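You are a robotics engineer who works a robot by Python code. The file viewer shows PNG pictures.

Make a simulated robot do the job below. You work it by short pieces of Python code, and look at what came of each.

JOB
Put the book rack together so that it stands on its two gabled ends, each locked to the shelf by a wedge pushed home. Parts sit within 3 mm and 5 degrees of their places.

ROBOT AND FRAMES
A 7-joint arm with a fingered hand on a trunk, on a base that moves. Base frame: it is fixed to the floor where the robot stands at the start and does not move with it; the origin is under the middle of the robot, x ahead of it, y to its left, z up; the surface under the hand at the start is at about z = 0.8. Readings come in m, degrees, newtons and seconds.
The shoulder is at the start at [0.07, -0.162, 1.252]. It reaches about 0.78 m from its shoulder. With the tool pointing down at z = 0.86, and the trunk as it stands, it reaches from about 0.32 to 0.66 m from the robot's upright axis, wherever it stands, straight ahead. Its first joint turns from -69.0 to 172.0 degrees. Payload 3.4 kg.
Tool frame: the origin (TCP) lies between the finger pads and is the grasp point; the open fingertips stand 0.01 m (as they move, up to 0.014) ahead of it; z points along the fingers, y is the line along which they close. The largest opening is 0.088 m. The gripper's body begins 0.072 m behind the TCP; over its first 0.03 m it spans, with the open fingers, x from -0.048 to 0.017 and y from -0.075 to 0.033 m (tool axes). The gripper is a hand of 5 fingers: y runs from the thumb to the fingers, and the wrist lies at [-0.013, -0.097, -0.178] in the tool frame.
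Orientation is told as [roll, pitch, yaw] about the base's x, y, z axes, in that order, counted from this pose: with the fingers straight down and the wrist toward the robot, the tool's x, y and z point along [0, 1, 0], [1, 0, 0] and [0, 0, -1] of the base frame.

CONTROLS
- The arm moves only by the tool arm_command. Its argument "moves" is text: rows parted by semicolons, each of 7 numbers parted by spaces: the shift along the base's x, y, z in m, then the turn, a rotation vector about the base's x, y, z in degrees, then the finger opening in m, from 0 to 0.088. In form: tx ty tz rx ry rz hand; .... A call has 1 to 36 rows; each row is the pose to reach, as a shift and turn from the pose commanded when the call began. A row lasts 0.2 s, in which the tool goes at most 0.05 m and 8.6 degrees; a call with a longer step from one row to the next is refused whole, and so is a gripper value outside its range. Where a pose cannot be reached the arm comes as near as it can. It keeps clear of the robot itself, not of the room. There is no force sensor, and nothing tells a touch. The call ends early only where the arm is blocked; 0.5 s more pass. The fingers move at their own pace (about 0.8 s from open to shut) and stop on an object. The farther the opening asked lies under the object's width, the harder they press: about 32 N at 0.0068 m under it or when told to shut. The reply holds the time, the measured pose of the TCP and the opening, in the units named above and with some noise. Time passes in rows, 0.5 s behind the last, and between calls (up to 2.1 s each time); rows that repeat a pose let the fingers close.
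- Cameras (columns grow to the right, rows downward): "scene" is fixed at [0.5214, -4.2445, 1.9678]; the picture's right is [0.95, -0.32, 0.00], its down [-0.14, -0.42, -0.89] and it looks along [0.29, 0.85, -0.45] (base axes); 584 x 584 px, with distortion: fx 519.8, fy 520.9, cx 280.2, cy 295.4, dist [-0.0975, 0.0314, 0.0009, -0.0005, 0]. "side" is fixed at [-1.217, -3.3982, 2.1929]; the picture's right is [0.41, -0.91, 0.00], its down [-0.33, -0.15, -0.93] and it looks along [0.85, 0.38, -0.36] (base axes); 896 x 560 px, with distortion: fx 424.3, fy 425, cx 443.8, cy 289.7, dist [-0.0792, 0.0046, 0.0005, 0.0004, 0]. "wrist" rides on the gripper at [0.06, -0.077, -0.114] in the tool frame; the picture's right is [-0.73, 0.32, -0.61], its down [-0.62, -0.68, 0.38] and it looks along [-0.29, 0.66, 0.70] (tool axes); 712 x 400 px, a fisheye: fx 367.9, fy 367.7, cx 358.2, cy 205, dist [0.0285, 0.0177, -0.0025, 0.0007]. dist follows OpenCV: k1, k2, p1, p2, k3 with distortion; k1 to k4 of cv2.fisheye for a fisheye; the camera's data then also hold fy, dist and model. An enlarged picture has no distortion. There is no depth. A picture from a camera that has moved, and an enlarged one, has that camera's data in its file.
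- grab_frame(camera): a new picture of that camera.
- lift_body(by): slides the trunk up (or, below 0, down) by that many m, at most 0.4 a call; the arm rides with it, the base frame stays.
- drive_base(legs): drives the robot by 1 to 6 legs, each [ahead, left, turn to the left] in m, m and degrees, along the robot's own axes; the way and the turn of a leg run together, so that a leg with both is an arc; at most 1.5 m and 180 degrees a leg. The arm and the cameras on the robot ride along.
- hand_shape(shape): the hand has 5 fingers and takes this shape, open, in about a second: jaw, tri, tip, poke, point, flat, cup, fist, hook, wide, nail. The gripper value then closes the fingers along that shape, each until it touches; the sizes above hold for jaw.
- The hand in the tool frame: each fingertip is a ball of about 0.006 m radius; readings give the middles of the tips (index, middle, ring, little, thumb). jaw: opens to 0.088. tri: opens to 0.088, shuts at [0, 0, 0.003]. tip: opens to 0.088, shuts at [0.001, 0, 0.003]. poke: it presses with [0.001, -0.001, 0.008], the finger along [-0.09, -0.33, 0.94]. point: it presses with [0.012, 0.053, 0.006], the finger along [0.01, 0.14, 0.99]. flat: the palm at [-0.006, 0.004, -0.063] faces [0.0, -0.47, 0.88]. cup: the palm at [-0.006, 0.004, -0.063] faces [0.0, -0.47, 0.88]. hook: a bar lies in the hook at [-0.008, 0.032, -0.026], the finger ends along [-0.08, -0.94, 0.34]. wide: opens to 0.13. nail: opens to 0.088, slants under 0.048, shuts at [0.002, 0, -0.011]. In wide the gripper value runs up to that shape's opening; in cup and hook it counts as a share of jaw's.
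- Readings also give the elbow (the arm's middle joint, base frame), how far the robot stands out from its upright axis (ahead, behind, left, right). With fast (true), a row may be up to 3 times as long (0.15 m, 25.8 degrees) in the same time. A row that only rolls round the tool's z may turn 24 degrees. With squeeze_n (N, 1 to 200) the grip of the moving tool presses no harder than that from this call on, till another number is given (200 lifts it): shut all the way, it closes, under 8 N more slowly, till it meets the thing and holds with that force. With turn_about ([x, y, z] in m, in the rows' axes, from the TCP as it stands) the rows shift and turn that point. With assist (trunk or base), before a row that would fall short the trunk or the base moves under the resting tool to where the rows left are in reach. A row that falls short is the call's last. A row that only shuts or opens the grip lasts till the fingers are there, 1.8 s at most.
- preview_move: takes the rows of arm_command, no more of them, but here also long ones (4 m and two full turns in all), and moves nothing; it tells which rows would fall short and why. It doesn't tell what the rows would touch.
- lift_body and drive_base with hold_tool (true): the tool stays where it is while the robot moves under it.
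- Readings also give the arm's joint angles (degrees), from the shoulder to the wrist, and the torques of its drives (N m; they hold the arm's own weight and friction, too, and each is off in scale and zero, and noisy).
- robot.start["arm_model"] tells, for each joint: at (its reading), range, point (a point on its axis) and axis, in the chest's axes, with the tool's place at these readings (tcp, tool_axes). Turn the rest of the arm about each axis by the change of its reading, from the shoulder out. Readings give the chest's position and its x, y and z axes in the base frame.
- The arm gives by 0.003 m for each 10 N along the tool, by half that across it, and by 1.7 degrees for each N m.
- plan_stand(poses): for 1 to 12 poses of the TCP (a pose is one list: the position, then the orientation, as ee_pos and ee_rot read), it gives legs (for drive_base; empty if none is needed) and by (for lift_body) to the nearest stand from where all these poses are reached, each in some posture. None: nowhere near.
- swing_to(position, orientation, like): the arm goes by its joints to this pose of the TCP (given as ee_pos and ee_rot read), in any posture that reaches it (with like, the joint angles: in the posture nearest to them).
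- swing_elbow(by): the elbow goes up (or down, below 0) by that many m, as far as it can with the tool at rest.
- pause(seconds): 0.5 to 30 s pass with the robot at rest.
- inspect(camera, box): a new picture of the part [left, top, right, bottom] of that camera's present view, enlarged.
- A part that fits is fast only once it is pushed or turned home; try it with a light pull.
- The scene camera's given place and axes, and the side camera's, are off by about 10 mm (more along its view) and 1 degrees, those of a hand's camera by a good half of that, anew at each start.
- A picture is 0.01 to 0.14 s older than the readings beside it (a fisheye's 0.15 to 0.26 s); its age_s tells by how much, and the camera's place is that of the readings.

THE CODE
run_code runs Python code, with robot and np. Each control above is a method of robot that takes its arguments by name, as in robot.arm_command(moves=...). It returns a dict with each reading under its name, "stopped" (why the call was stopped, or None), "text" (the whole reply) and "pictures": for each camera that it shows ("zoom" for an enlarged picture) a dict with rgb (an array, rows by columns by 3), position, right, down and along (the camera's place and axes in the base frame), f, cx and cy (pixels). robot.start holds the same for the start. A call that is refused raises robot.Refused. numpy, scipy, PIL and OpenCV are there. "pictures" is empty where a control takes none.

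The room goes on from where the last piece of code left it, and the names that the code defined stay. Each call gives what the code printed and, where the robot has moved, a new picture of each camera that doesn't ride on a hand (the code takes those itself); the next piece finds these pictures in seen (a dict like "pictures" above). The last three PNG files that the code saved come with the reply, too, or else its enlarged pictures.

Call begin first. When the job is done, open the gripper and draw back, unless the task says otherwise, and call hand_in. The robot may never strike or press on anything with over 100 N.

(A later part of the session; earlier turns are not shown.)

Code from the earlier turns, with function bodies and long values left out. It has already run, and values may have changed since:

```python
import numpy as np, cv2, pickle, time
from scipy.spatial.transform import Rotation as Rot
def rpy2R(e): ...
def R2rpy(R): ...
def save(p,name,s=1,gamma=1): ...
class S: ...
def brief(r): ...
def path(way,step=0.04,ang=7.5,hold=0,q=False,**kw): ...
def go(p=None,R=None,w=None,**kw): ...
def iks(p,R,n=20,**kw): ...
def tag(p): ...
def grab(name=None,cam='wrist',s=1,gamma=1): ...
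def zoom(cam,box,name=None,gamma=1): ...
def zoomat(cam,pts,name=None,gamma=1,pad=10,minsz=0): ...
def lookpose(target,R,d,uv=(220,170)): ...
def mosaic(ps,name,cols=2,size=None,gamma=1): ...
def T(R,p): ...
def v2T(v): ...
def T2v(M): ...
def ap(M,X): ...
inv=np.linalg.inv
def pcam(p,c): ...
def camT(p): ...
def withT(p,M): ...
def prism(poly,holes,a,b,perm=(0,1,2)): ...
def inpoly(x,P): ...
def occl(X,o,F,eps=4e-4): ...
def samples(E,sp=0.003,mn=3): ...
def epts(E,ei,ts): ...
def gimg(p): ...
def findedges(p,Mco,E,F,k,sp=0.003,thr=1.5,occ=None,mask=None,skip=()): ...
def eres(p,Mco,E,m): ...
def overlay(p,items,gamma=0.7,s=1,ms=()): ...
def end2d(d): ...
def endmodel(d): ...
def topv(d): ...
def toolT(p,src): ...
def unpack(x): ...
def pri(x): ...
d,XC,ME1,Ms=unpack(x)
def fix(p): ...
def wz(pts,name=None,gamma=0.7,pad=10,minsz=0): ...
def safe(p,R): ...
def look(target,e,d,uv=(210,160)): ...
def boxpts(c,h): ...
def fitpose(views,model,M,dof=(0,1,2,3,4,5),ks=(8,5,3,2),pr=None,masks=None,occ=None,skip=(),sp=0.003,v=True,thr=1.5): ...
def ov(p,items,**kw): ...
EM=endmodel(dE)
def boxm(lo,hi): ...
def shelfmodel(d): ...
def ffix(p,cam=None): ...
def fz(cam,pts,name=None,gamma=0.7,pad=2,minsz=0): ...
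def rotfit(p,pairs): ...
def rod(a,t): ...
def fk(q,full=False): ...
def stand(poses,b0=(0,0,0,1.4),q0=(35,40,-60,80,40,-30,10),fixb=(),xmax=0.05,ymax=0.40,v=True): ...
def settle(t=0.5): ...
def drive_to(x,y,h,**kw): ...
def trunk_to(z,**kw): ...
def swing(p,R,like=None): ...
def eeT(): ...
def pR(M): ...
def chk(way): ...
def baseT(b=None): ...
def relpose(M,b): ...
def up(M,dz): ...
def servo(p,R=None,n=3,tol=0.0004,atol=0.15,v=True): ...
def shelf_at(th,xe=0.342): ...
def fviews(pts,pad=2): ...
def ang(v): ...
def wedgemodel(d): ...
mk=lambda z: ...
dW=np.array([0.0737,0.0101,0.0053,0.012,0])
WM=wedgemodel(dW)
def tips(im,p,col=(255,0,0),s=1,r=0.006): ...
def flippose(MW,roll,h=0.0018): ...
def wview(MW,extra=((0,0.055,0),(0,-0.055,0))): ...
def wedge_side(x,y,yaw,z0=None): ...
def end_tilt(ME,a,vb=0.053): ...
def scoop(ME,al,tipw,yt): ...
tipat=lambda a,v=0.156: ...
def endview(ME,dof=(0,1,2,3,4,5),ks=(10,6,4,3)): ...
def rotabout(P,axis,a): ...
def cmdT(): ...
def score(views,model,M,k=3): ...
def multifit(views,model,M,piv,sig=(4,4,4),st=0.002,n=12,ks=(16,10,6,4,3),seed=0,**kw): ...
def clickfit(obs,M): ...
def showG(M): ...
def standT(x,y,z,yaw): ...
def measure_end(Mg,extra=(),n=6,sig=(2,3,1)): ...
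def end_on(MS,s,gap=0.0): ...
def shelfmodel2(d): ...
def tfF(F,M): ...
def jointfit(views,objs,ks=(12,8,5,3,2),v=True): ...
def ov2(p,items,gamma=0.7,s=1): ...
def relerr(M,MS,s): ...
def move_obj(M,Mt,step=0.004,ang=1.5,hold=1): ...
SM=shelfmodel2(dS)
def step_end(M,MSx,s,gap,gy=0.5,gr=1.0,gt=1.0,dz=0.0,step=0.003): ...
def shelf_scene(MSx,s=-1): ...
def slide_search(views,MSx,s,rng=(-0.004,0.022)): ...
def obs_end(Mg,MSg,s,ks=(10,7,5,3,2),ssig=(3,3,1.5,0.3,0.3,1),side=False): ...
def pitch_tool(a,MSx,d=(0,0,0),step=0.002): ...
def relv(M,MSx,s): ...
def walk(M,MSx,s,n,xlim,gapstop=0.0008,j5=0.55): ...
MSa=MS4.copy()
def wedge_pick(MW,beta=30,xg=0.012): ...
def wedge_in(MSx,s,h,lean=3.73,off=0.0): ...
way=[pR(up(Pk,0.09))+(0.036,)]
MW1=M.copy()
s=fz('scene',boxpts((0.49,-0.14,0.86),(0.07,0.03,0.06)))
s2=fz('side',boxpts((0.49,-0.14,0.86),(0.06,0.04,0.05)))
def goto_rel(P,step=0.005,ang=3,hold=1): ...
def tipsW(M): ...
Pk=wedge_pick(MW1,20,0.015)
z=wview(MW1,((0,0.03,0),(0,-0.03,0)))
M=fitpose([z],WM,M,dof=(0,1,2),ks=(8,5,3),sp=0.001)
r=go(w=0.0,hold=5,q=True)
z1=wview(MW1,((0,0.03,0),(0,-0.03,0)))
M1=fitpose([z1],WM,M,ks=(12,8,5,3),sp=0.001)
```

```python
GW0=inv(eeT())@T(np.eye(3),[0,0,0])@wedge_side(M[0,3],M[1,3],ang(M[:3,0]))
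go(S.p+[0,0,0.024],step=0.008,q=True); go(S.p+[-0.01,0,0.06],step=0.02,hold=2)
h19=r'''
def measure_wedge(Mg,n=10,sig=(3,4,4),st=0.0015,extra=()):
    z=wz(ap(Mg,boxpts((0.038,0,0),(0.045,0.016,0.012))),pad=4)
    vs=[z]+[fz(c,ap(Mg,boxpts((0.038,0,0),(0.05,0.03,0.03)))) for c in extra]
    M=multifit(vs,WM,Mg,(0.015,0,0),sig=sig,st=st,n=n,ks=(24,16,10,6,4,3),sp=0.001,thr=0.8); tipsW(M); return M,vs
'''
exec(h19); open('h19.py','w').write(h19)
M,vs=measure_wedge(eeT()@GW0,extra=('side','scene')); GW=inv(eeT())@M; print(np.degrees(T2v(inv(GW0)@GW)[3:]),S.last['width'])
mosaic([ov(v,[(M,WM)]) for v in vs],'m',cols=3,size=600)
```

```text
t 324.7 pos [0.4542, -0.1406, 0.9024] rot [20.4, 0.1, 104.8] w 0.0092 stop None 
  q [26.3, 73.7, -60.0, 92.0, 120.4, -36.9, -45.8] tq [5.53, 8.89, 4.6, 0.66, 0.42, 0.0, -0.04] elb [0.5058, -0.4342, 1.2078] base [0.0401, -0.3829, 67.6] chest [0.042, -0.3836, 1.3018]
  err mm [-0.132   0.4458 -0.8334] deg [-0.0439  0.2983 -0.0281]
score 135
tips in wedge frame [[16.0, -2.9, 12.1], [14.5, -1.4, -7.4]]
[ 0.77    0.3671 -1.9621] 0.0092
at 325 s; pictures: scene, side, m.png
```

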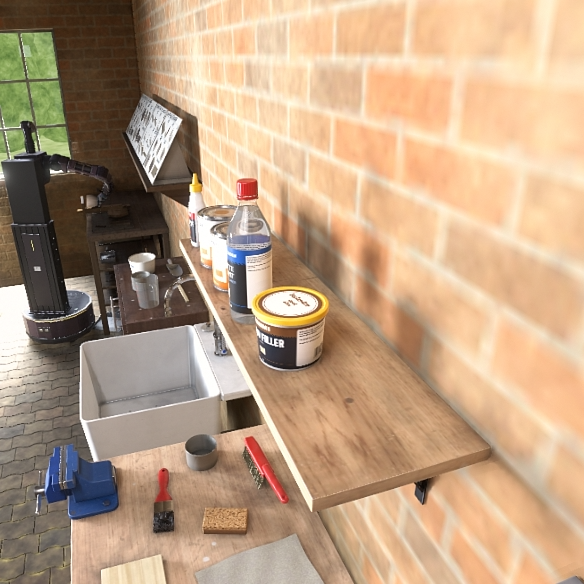

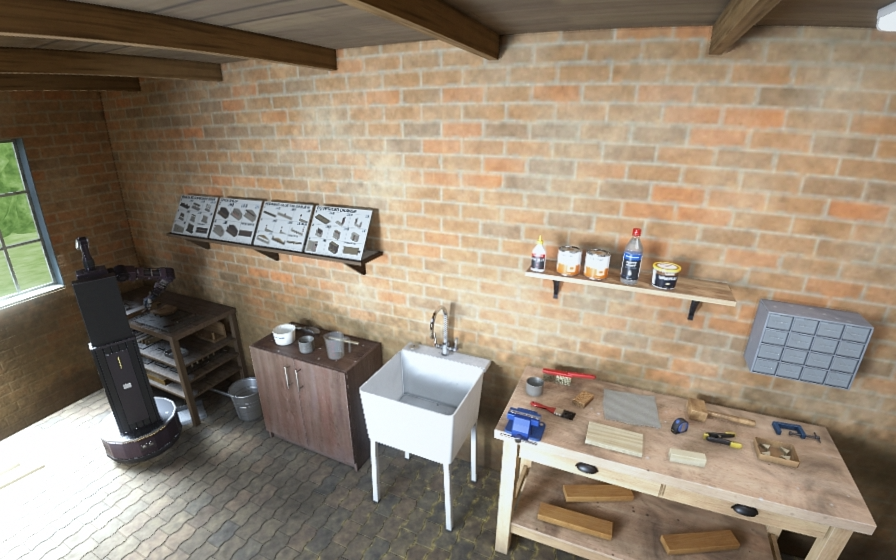

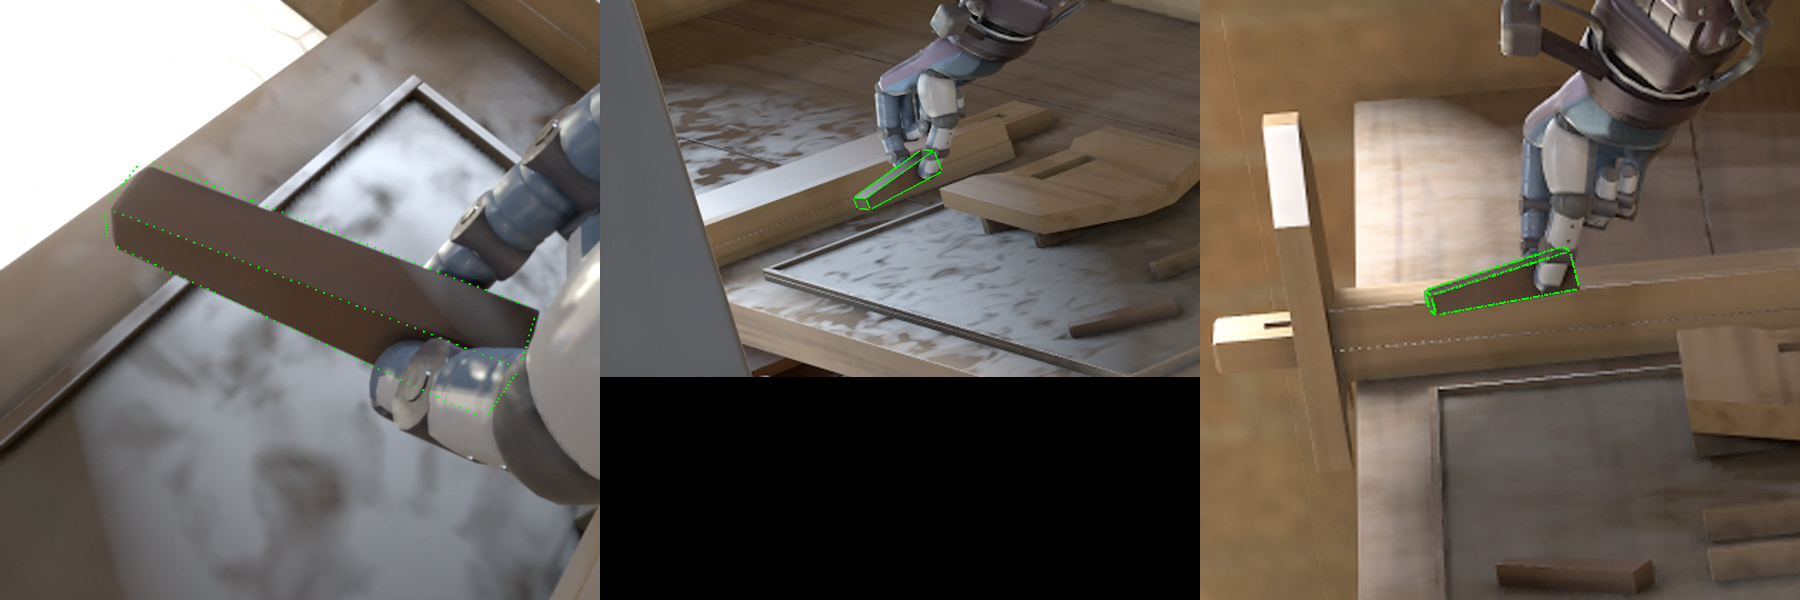

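```python
h20=r'''
def wedgemodel2(d):
    E,F=wedgemodel(d); L,h,t,th,_=d; c=0.0018; cl=0.0022
    A=[np.array(p) for p in [(L,-t,-th/2),(L,t,-th/2),(L,t,th/2),(L,-t,th/2)]]; B=[np.array(p) for p in [(L+cl,-t+c,-th/2+c),(L+cl,t-c,-th/2+c),(L+cl,t-c,th/2-c),(L+cl,-t+c,th/2-c)]]
    for i in range(4): F.append(([A[i],A[(i+1)%4],B[(i+1)%4],B[i]],[]))
    F.append((B,[])); return np.concatenate([E,np.array([(B[i],B[(i+1)%4]) for i in range(4)])]),F
'''
exec(h20); open('h20.py','w').write(h20); WM=wedgemodel2(dW)
Pi=[wedge_in(MSa,-1,h)@inv(GW) for h in (0.11,0.03)]; print(Pi[0][:3,3],R2rpy(Pi[0][:3,:3]))
b,Q=stand([pR(P) for P in Pi],b0=(-0.36,0.0,45,1.25),q0=(15,55,-40,80,10,-10,-20),fixb=(3,))
way=[((0.45,-0.14,1.03),rpy2R([-10,0,100]),None)]
if chk(way): path(way,step=0.025,ang=5,q=True)
drive_to(-0.36,0.0,45)
P=Pi[0].copy(); P[:3,3]+=[-0.10,0,0.05]
chk([pR(P),pR(Pi[0]),pR(Pi[1])])
```

```text
[0.3062 0.1251 0.9149] [-68.3652  -0.4714  89.8242]
base [-0.277  0.241 11.553  1.25 ] cost 0.09 margin [ 82.  68. 103.  46. 150.  73. 132.]
[[ 16.  54. -41.  98.  14.  -4. -37.]
 [ 16.  45. -44.  79.  10.   8. -40.]]
every row is in reach
t 332.2 pos [0.1, 0.0751, 1.0303] rot [-10.1, -0.1, 77.7] w 0.0092 stop None 
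  q [34.8, 91.5, -58.2, 132.6, 50.4, -39.0, 22.4] tq [4.4, 7.82, 4.53, 0.7, -0.14, 0.29, -0.01] elb [0.0272, -0.262, 1.2959] base [-0.3699, 0.0021, 45.2] chest [-0.3694, 0.0065, 1.3014]
every row is in reach
at 332 s; pictures: scene, side
```

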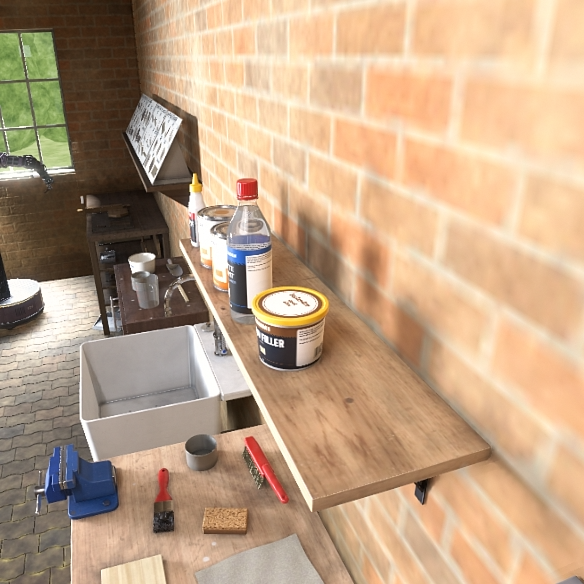

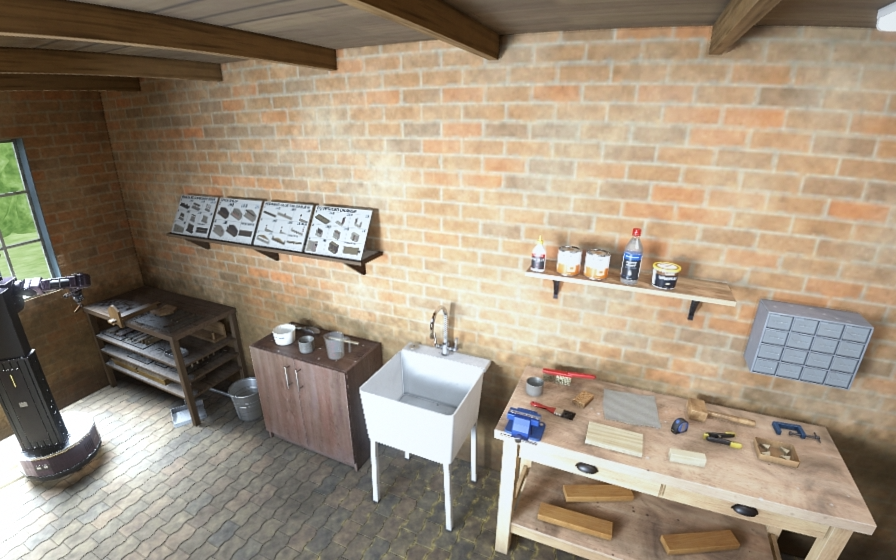

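```python
h21=r'''
def obs_wedge(Mg,MSg,s,ks=(14,10,7,5,3,2),ssig=(3,3,1.5,0.3,0.3,1),n=6,cams=('scene','side'),MEg=None):
    Mg,_=measure_wedge(Mg,n=n,sig=(2,2,2),st=0.001)
    z=wz(np.r_[ap(Mg,boxpts((0.045,0,0),(0.035,0.01,0.008))),ap(MSg,boxpts((0,s*0.19,0.009),(0.035,0.025,0.012)))],pad=8)
    c=ap(MSg,[0,s*0.175,0.035]); vs=[z]+[fz(cam,boxpts(c,(0.05,0.04,0.06))) for cam in cams]
    if MEg is None: MEg=end_on(MSg,s)
    (M,MSn,MEn),vs=jointfit(vs,[(Mg,WM,(0.03,0,0),(1,1,1,1.5,1.5,1.5)),(MSg,SM,(0,s*0.19,0.009),ssig),(MEg,EM,(0,0.054,0),(3,3,1.5,1.5,0.7,1))],ks=ks)
    wrel(M,MSn,s); relerr(MEn,MSn,s); print('shelf',MSn[:3,3],np.round(np.degrees(T2v(MSn)[3:]),2))
    mosaic([ov2(v,[(M,WM),(MSn,SM),(MEn,EM)]) for v in vs],'m',cols=len(vs),size=640)
    return M,MSn
def wrel(M,MSx,s):
    D=inv(MSx)@M; t=ap(D,[0.0759,0,0]); h=D[:3,3]; rot=np.degrees(Rot.from_matrix(D[:3,:3]@(inv(MSx)@wedge_in(MSx,s,0.03))[:3,:3].T).as_rotvec())
    print('wedge tip: across %.1f, from face %.1f, above tenon %.1f | head: across %.1f, from face %.1f, above %.1f | rot %s'%(t[0]*1e3,(s*t[1]-0.168)*1e3,(t[2]-0.0175)*1e3,h[0]*1e3,(s*h[1]-0.168)*1e3,(h[2]-0.0175)*1e3,np.round(rot,1)))
'''
exec(h21); open('h21.py','w').write(h21)
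P2=wedge_in(MSa,-1,0.095,off=0.018)@inv(GW)
path([pR(P)+(None,),pR(P2)+(None,)],step=0.02,ang=5,hold=2)
M,MS5=obs_wedge(eeT()@GW,MSa,-1); GW=inv(eeT())@M
```

```text
t 337.0 pos [0.2928, 0.1257, 0.9033] rot [-68.4, -0.6, 90.0] w 0.0094 stop None 
  q [24.9, 56.1, -61.2, 80.5, -52.6, -31.3, 49.2] tq [8.21, 8.65, 4.55, 1.28, -0.24, -0.37, -0.02] elb [0.0313, -0.1617, 1.1309] base [-0.3699, 0.0021, 45.2] chest [-0.3691, 0.0059, 1.2999]
  err mm [3.6128 0.3006 3.461 ] deg [ 0.1285 -0.0349  0.1755]
score 58
tips in wedge frame [[16.5, 3.5, 8.3], [15.6, 4.1, -11.3]]
joint {(0, 0): (97, 0.36), (0, 1): (206, 0.91), (0, 2): (171, 0.17), (1, 0): (149, 0.32), (1, 1): (512, 0.68), (1, 2): (427, 0.24), (2, 0): (152, 0.28), (2, 1): (685, 0.35), (2, 2): (441, 0.29)} cam shift mm [1.  1.2 1.4 0.9]
wedge tip: across -2.9, from face 21.4, above tenon 23.8 | head: across -3.9, from face 25.9, above 99.6 | rot [-0.3 -0.5 -3.8]
gap -0.8  across 0.1  up -0.1 mm | rot (pitch,roll,yaw) [ 0.35  0.11 -0.93]
shelf [0.4879 0.1235 0.8011] [ -0.36   0.27 -89.49]
at 337 s; pictures: scene, side, m.png
```

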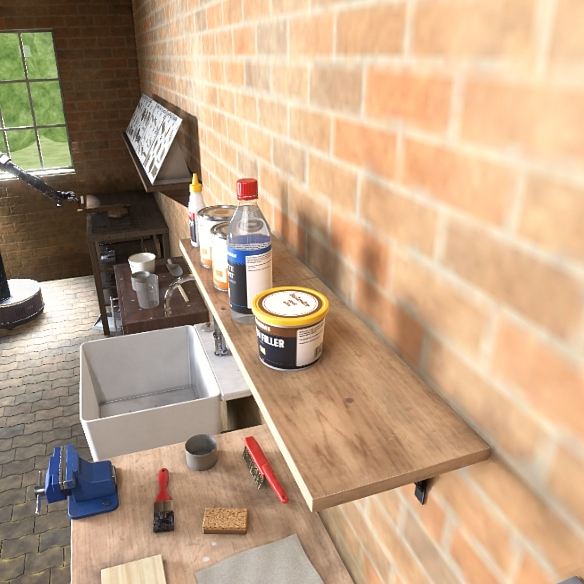

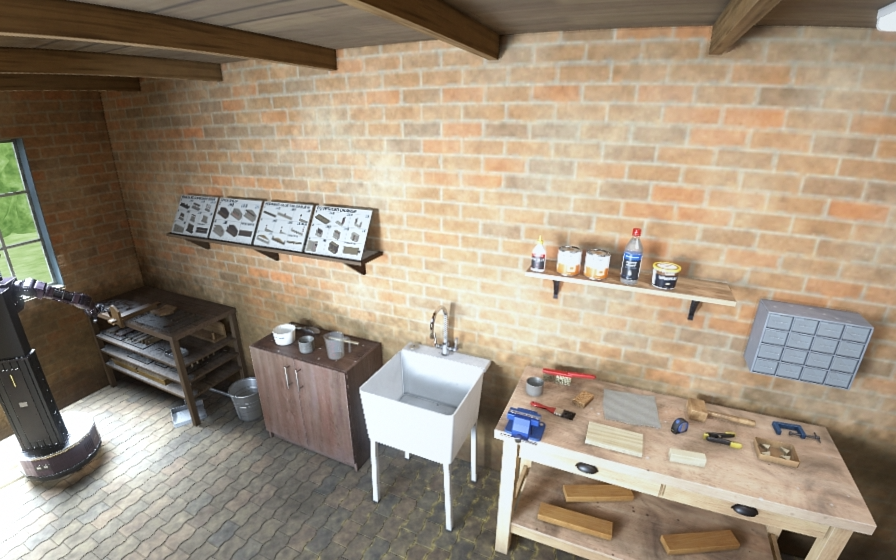

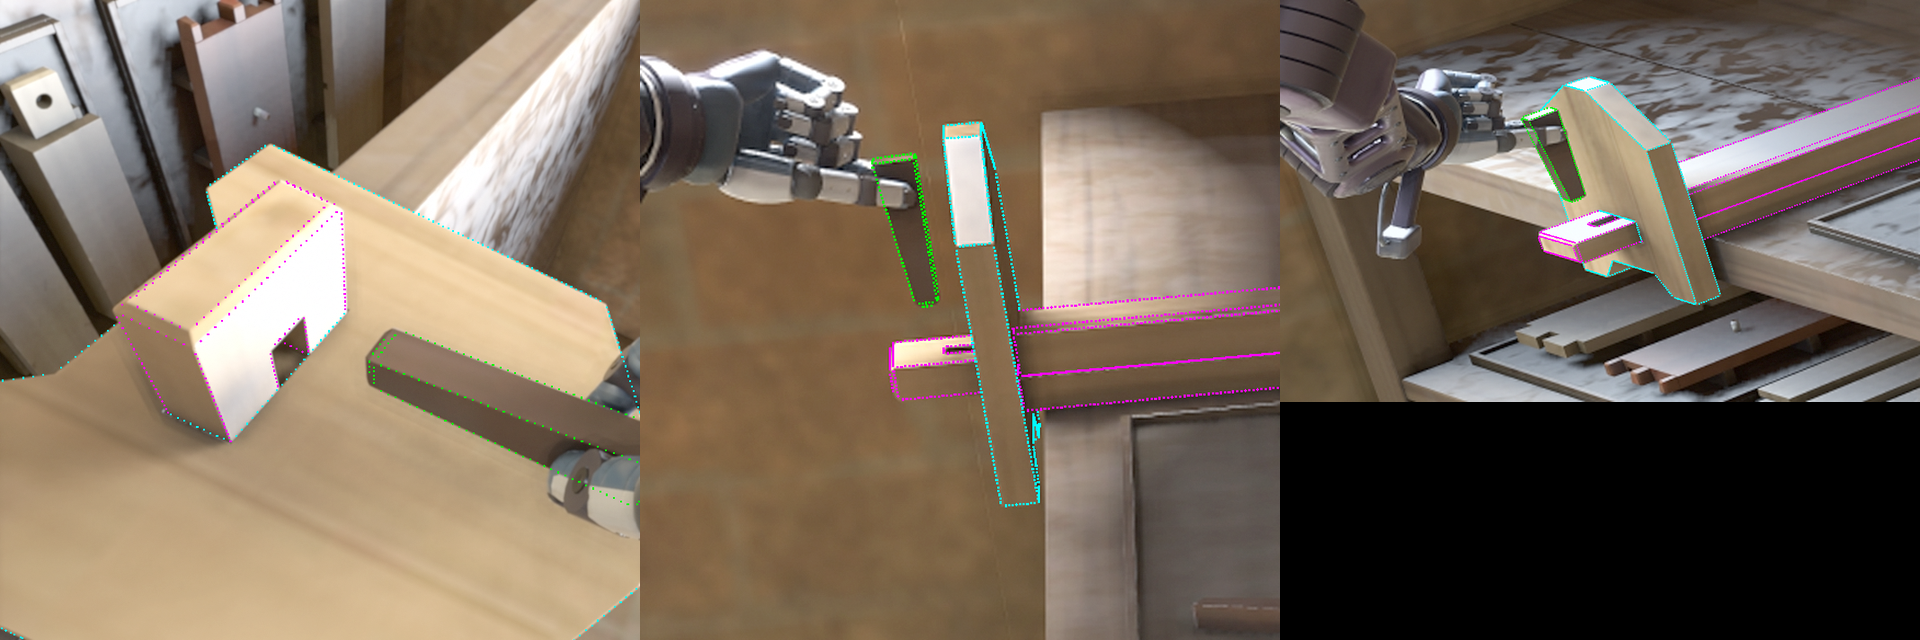

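```python
Mt=wedge_in(MS5,-1,0.0795); Mt=rotabout(Mt[:3,3],(0,0,1),-1.0)@Mt
move_obj(M,Mt,step=0.005)
M,MS5=obs_wedge(eeT()@GW,MS5,-1); GW=inv(eeT())@M
```

```text
score 59
tips in wedge frame [[16.3, 3.0, 8.7], [15.1, 3.5, -10.9]]
joint {(0, 0): (108, 0.25), (0, 1): (162, 0.52), (0, 2): (128, 0.3), (1, 0): (151, 0.46), (1, 1): (479, 0.72), (1, 2): (420, 0.23), (2, 0): (143, 0.29), (2, 1): (669, 0.38), (2, 2): (459, 0.28)} cam shift mm [-0.9 -0.4 -1.8  0.5]
wedge tip: across -1.6, from face 10.1, above tenon 2.2 | head: across -1.3, from face 14.4, above 78.0 | rot [-0.5  0.2  0.1]
gap -1.7  across -1.4  up -0.9 mm | rot (pitch,roll,yaw) [ 0.13  0.17 -0.23]
shelf [0.4853 0.1185 0.8008] [ -0.23   0.1  -90.2 ]
at 338 s; pictures: scene, side, m.png
```

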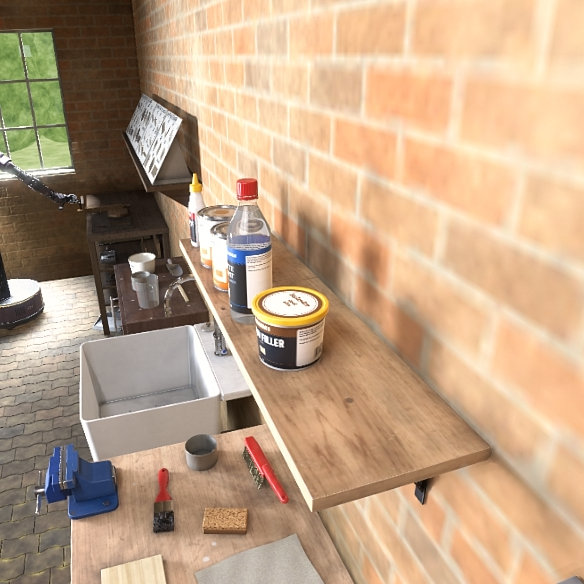

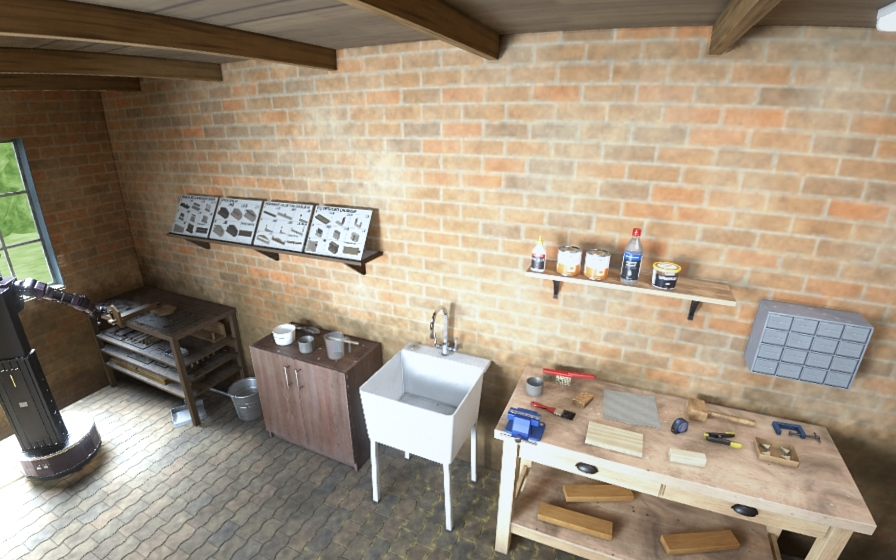

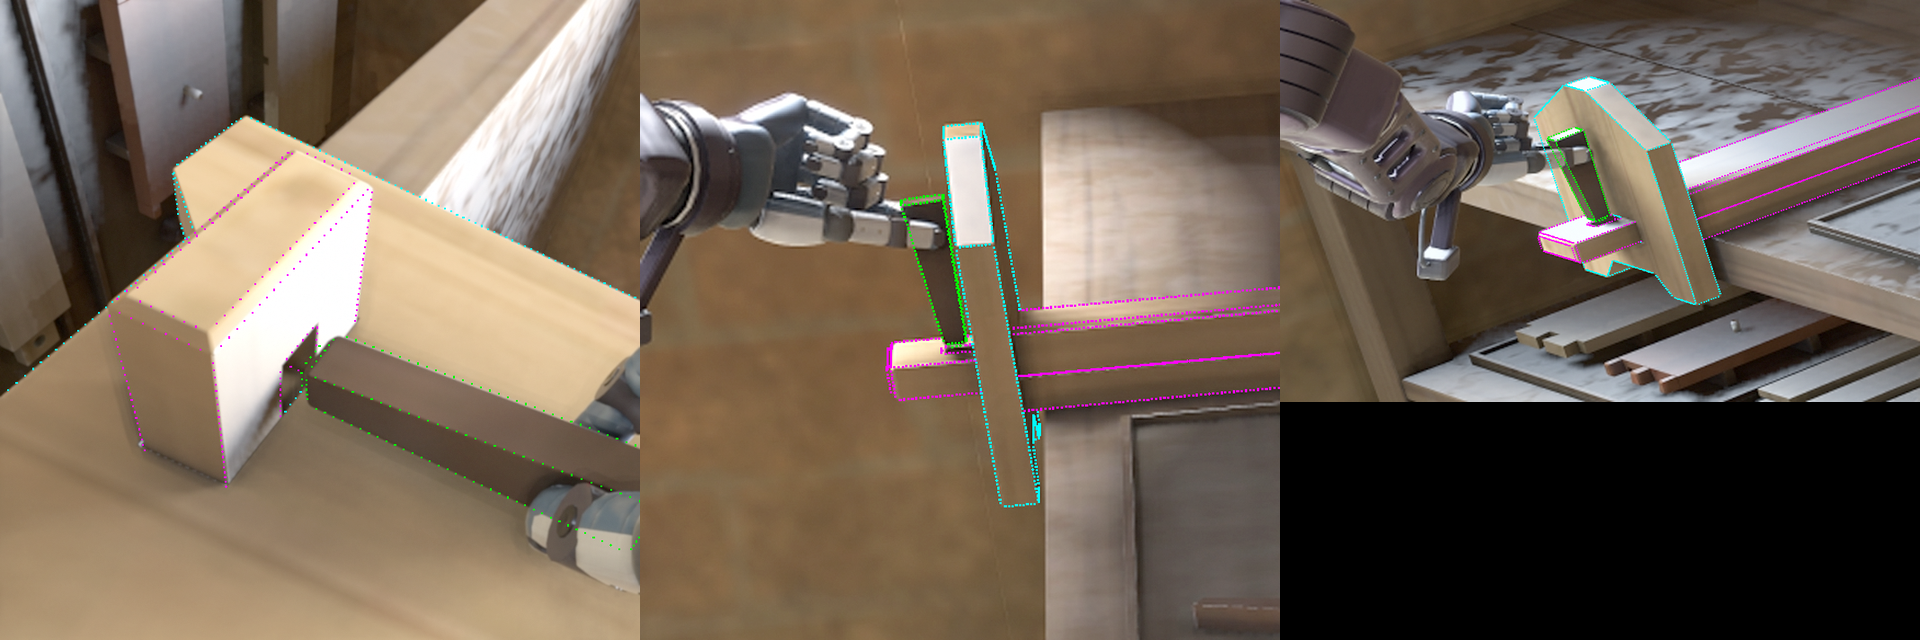

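```python
A=MS5[:3,:3]
go(S.p+A@[0.0005,0.0012,0],step=0.002,q=True)
go(S.p+M[:3,0]*0.012,step=0.003,hold=1)
Mg=eeT()@GW; M,MS6=obs_wedge(Mg,MS5@T(np.eye(3),[-0.001,0.001,0]),-1); print('slip',np.round(T2v(inv(Mg)@M)*[1e3,1e3,1e3,57,57,57],1))
```

```text
t 340.0 pos [0.3042, 0.12, 0.8714] rot [-68.4, -1.2, 92.6] w 0.0081 stop None 
  q [23.6, 51.2, -58.9, 67.8, -74.9, -25.5, 69.1] tq [7.32, 7.12, 3.23, 0.67, -0.1, -0.37, 0.07] elb [0.0221, -0.1455, 1.1108] base [-0.3699, 0.0021, 45.2] chest [-0.3694, 0.0059, 1.2999]
  err mm [ 1.3508 -0.9951  3.7621] deg [0.1578 0.2467 0.0201]
score 53
tips in wedge frame [[16.6, 4.6, 7.3], [16.6, 4.1, -10.8]]
joint {(0, 0): (75, 0.17), (0, 1): (118, 0.62), (0, 2): (139, 0.36), (1, 0): (125, 0.41), (1, 1): (476, 0.72), (1, 2): (426, 0.24), (2, 0): (119, 0.35), (2, 1): (644, 0.4), (2, 2): (456, 0.29)} cam shift mm [-2.3  0.4 -3.1  2. ]
wedge tip: across 1.4, from face 9.7, above tenon -3.4 | head: across -1.4, from face 15.0, above 72.3 | rot [ 0.2 -2.1  0.7]
gap -0.3  across -0.7  up -0.6 mm | rot (pitch,roll,yaw) [ 0.13  0.1  -0.21]
shelf [0.4873 0.1184 0.7992] [ -0.24   0.13 -90.18]
slip [-3.6  0.3  1.2 -0.8  2.2 -0.7]
at 340 s; pictures: scene, side, m.png
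```

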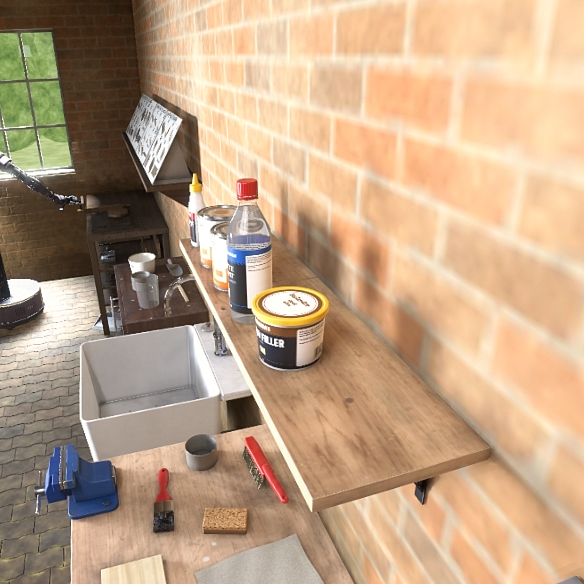

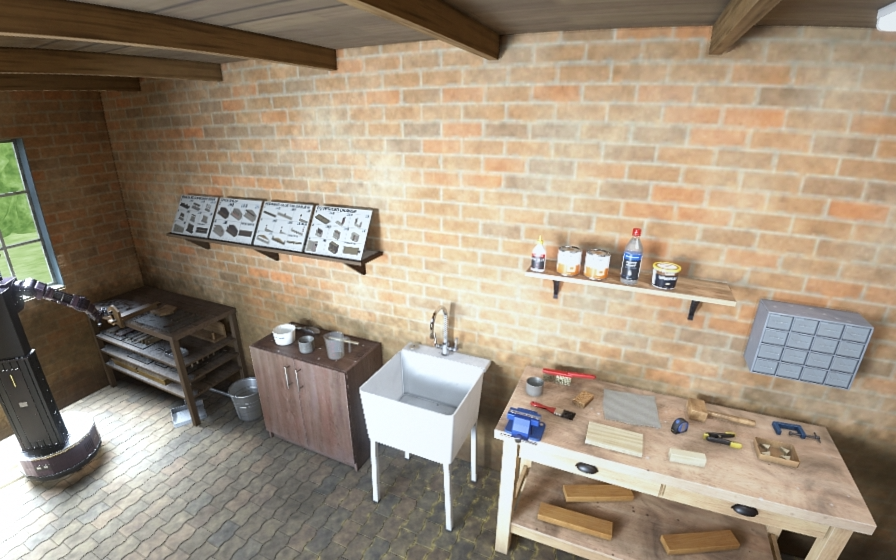

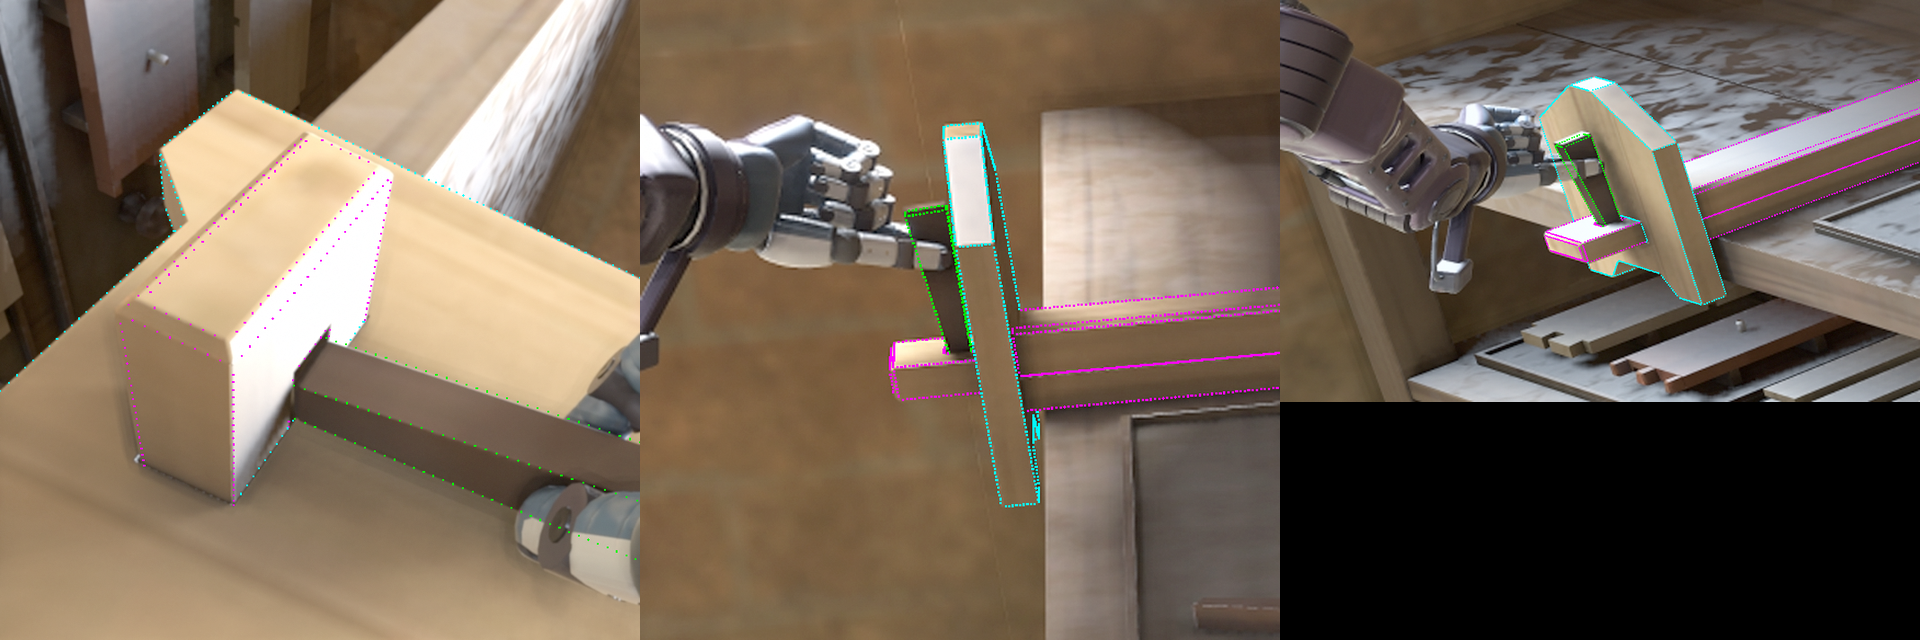

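```python
c=ap(MS6,[0,-0.177,0.018])
z=wz(boxpts(c,(0.014,0.012,0.008)),pad=3); s=fz('side',boxpts(c+[0,0,0.015],(0.02,0.02,0.03)),pad=1); s2=fz('scene',boxpts(c+[0,0,0.015],(0.02,0.02,0.03)),pad=1)
mosaic([z,s,s2],'m',cols=3,size=640,gamma=0.8); print(S.last['fingertips'])
```

```text
[[0.0008, 0.0096, 0.0026], [-0.0072, -0.0023, -0.049], [-0.0205, -0.0044, -0.0543], [-0.0312, -0.005, -0.059], [0.0, -0.0085, 0.002]]
at 340 s; pictures: m.png
```

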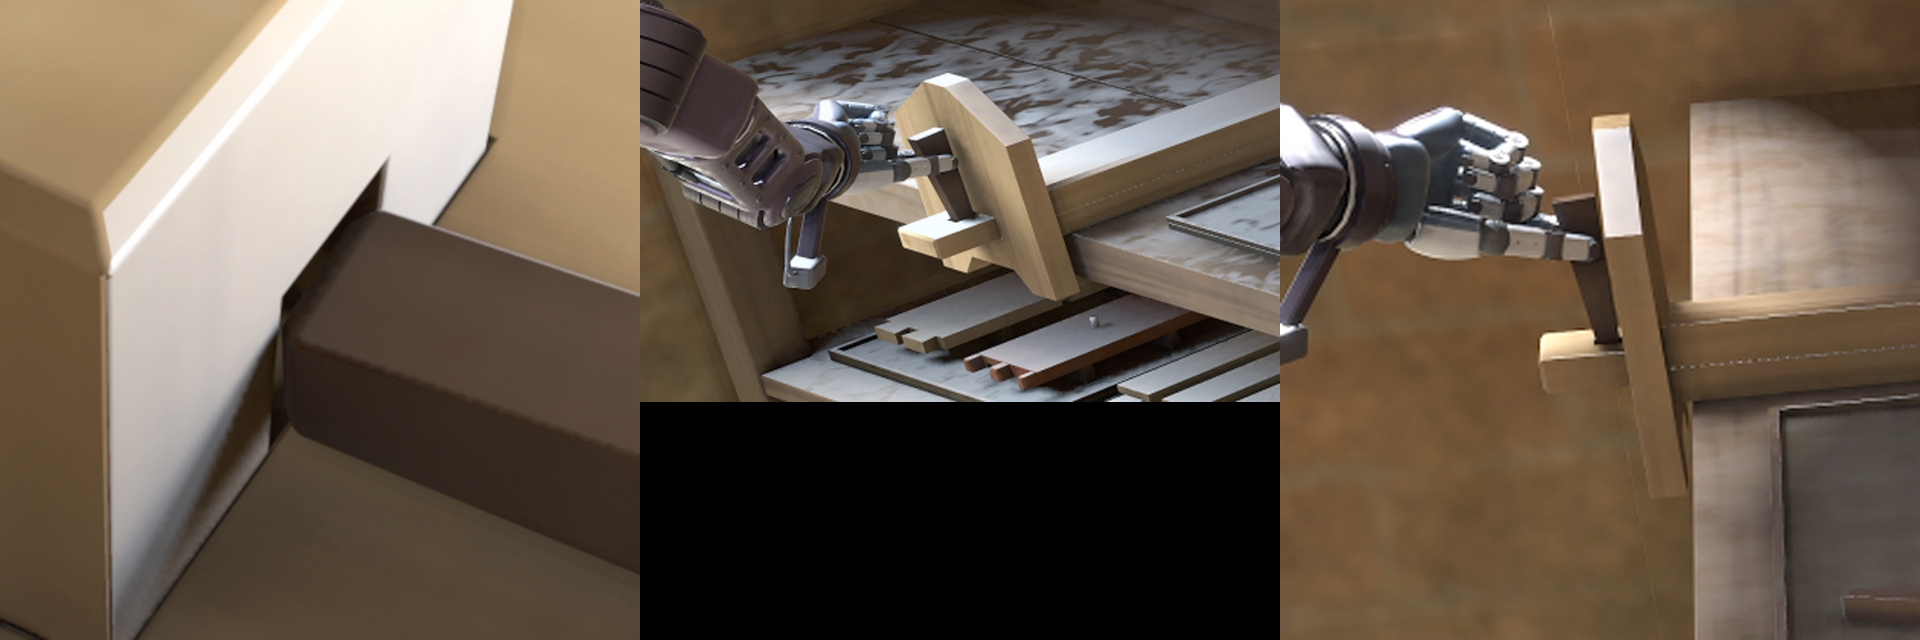

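```python
go(S.p+[0,0,0.0065],step=0.003,q=True); go(S.p+A@[0.002,0,0],step=0.002,hold=1)
z=wz(boxpts(c,(0.014,0.012,0.008)),pad=3)
M,MS6=obs_wedge(eeT()@GW,MS6,-1); GW=inv(eeT())@M
save(z,'z.png',gamma=0.8)
```

```text
t 341.4 pos [0.3039, 0.1192, 0.8757] rot [-68.4, -1.2, 92.6] w 0.0076 stop None 
  q [23.3, 52.3, -58.6, 69.7, -72.6, -25.5, 67.0] tq [7.32, 8.32, 4.21, 1.27, -0.26, -0.71, 0.04] elb [0.0219, -0.1513, 1.1161] base [-0.3699, 0.0021, 45.2] chest [-0.3691, 0.0059, 1.2999]
  err mm [1.0576 0.2049 1.5592] deg [0.1578 0.2467 0.0201]
score 53
tips in wedge frame [[17.3, 4.9, 4.9], [16.9, 5.4, -8.5]]
joint {(0, 0): (73, 0.11), (0, 1): (132, 0.68), (0, 2): (129, 0.35), (1, 0): (130, 0.26), (1, 1): (489, 0.76), (1, 2): (417, 0.26), (2, 0): (120, 0.54), (2, 1): (672, 0.37), (2, 2): (449, 0.26)} cam shift mm [-1.4  0.3 -2.1  1.2]
wedge tip: across 0.9, from face 10.6, above tenon -1.1 | head: across 1.3, from face 14.9, above 74.7 | rot [-0.5  0.2  1.3]
gap -0.6  across -1.1  up -0.7 mm | rot (pitch,roll,yaw) [ 0.09  0.04 -0.23]
shelf [0.487  0.1191 0.8001] [ -0.22   0.09 -90.16]
at 341 s; pictures: scene, side, m.png, z.png
```

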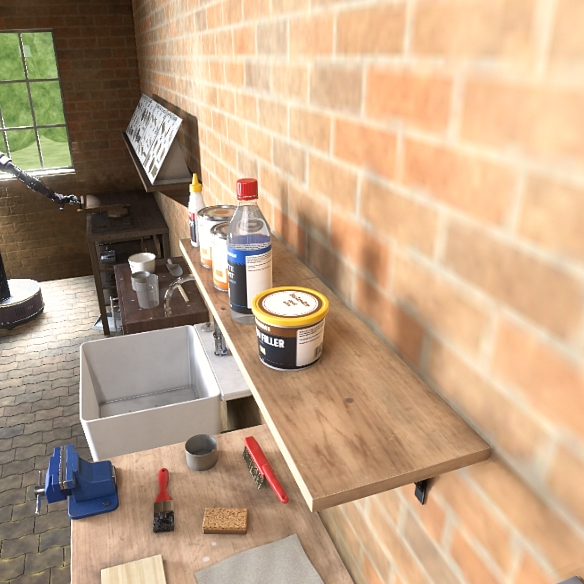

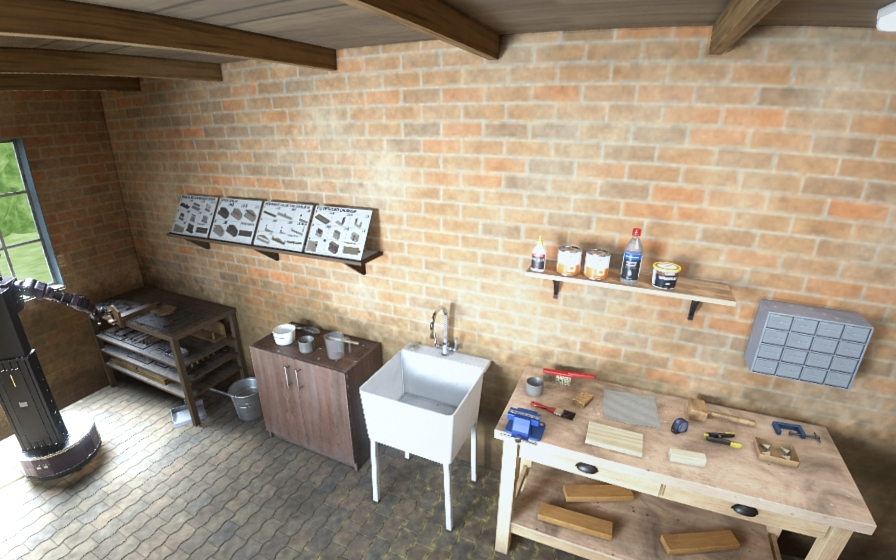

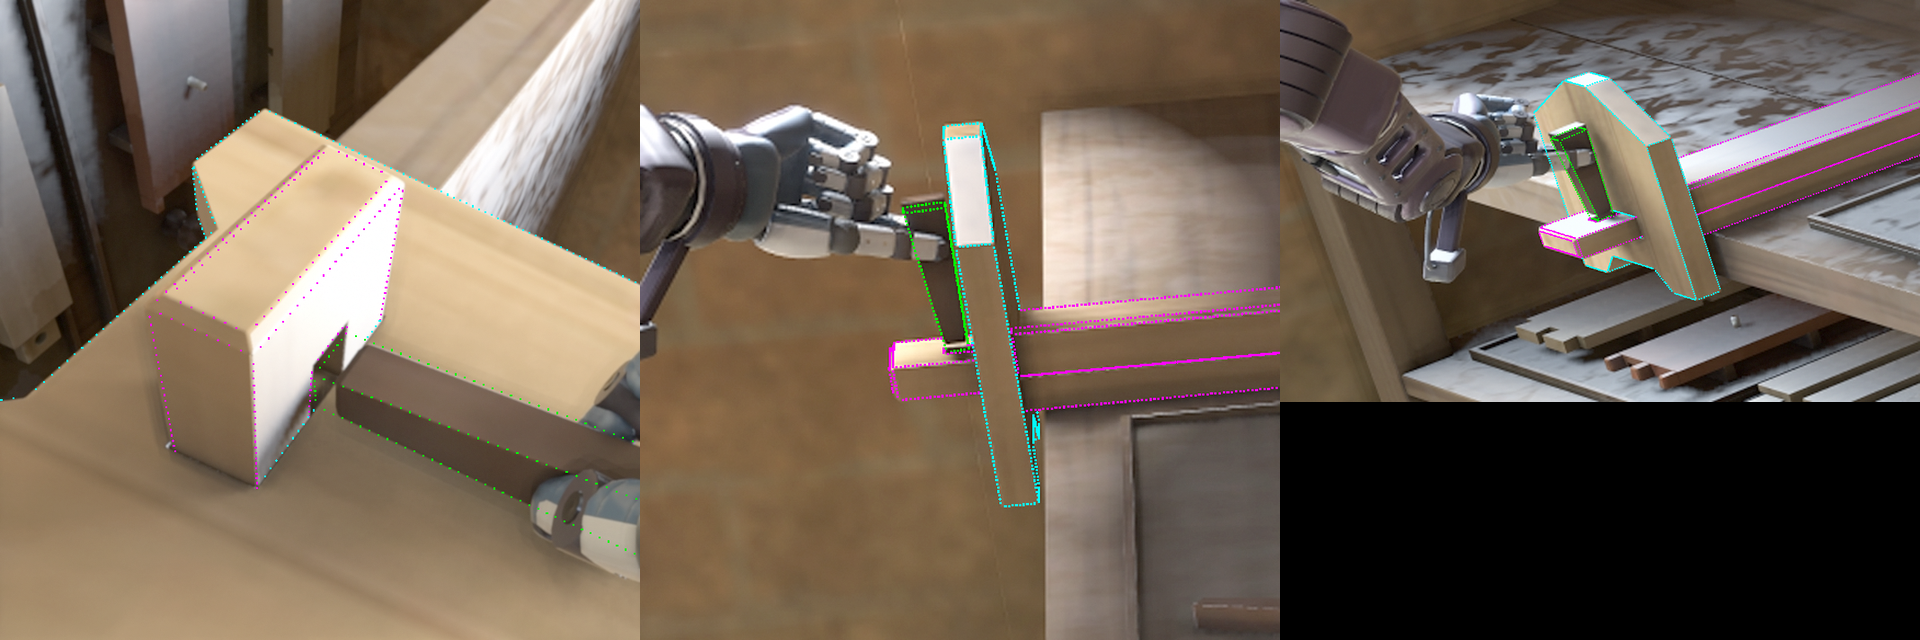

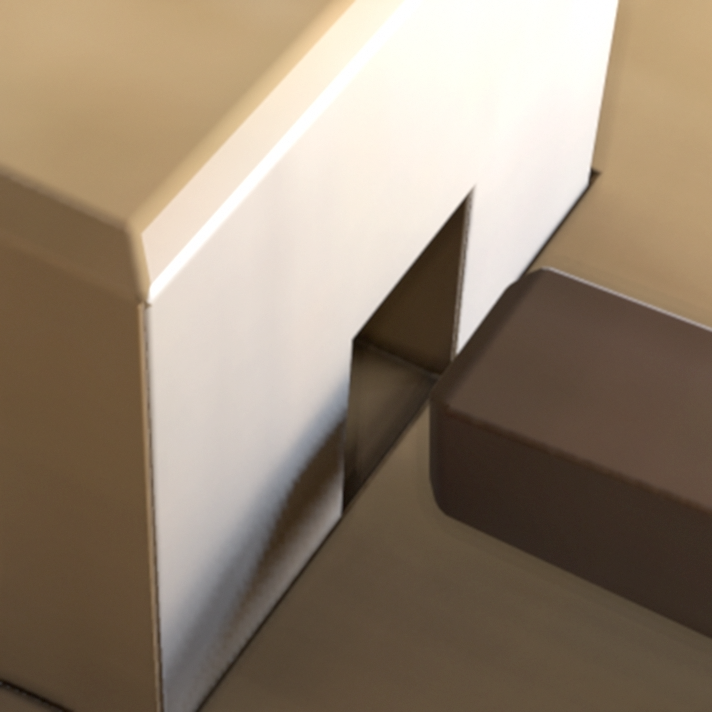

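```python
print(S.last['fingertips'],S.last['width'])
h22=r'''
def axis_search(vs,M,rng=(-0.008,0.008)):
    E,F=WM; keep=[i for i,(a,b) in enumerate(E) if abs(a[0]-b[0])<1e-6]; best=None
    for d in np.arange(rng[0],rng[1],0.0005):
        Mq=M@T(np.eye(3),[d,0,0]); sc=0
        for p in vs:
            C=inv(camT(p))@Mq; m=findedges(p,C,E[keep],F,3,thr=2.0,sp=0.001); e=eres(p,C,E[keep],m); sc+=np.sum(np.exp(-(e/1.5)**2))
        if best is None or sc>best[0]: best=(sc,d,Mq)
    print('axis shift %.1f (score %d)'%(best[1]*1e3,best[0])); return best[2]
def obs_wedge(Mg,MSg,s,ks=(10,7,5,3,2),ssig=(2,2,1,0.3,0.3,0.5),cams=('scene','side'),rng=(-0.008,0.008)):
    z=wz(np.r_[ap(Mg,boxpts((0.035,0,0),(0.042,0.01,0.008))),ap(MSg,boxpts((0,s*0.19,0.009),(0.035,0.025,0.012)))],pad=6)
    c=ap(MSg,[0,s*0.175,0.035]); vs=[z]+[fz(cam,boxpts(c,(0.05,0.04,0.06))) for cam in cams]
    # end and shelf as one rigid body first
    Eo,Fo=EM; D=inv(MSg)@end_on(MSg,s); RM=(np.concatenate([SM[0],ap(D,Eo)]),SM[1]+tfF(Fo,D))
    (MSn,),vs=jointfit(vs,[(MSg,RM,(0,s*0.18,0.009),ssig)],ks=(14,10,7,5,3),v=False)
    Mg=axis_search(vs,Mg,rng)
    (M,MSn),vs=jointfit(vs,[(Mg,WM,(0.03,0,0),(1,1,1,1.5,1.5,1.5)),(MSn,RM,(0,s*0.18,0.009),(0.5,0.5,0.5,0.2,0.2,0.2))],ks=ks)
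    wrel(M,MSn,s); tipsW(M); print('shelf',MSn[:3,3],np.round(np.degrees(T2v(MSn)[3:]),2))
    mosaic([ov2(v,[(M,WM),(MSn,RM)]) for v in vs],'m',cols=len(vs),size=640)
    return M,MSn
'''
exec(h22); open('h22.py','w').write(h22)
M,MS6=obs_wedge(M@T(np.eye(3),[-0.003,0,0]),MS6,-1); GW=inv(eeT())@M
z=wz(boxpts(S.p,(0.02,0.02,0.02)),pad=3); tips(ov(z,[(M,WM)]),z).save('z.png')
```

```text
[[0.0015, 0.007, 0.0027], [-0.0072, -0.0023, -0.049], [-0.0205, -0.0044, -0.0543], [-0.0312, -0.005, -0.059], [0.0015, -0.0064, 0.0015]] 0.0076
axis shift -2.0 (score 142)
joint {(0, 0): (92, 0.28), (0, 1): (327, 0.81), (1, 0): (148, 0.65), (1, 1): (940, 0.49), (2, 0): (150, 0.22), (2, 1): (1136, 0.35)} cam shift mm [-0.2  0.  -0.1  0. ]
wedge tip: across 1.1, from face 11.3, above tenon 4.1 | head: across 1.8, from face 15.2, above 79.9 | rot [-0.8  0.5  0.7]
tips in wedge frame [[25.1, -1.8, 9.0], [24.8, -1.3, -4.4]]
shelf [0.4856 0.1175 0.8007] [ -0.13  -0.02 -90.39]
at 341 s; pictures: m.png, z.png
```

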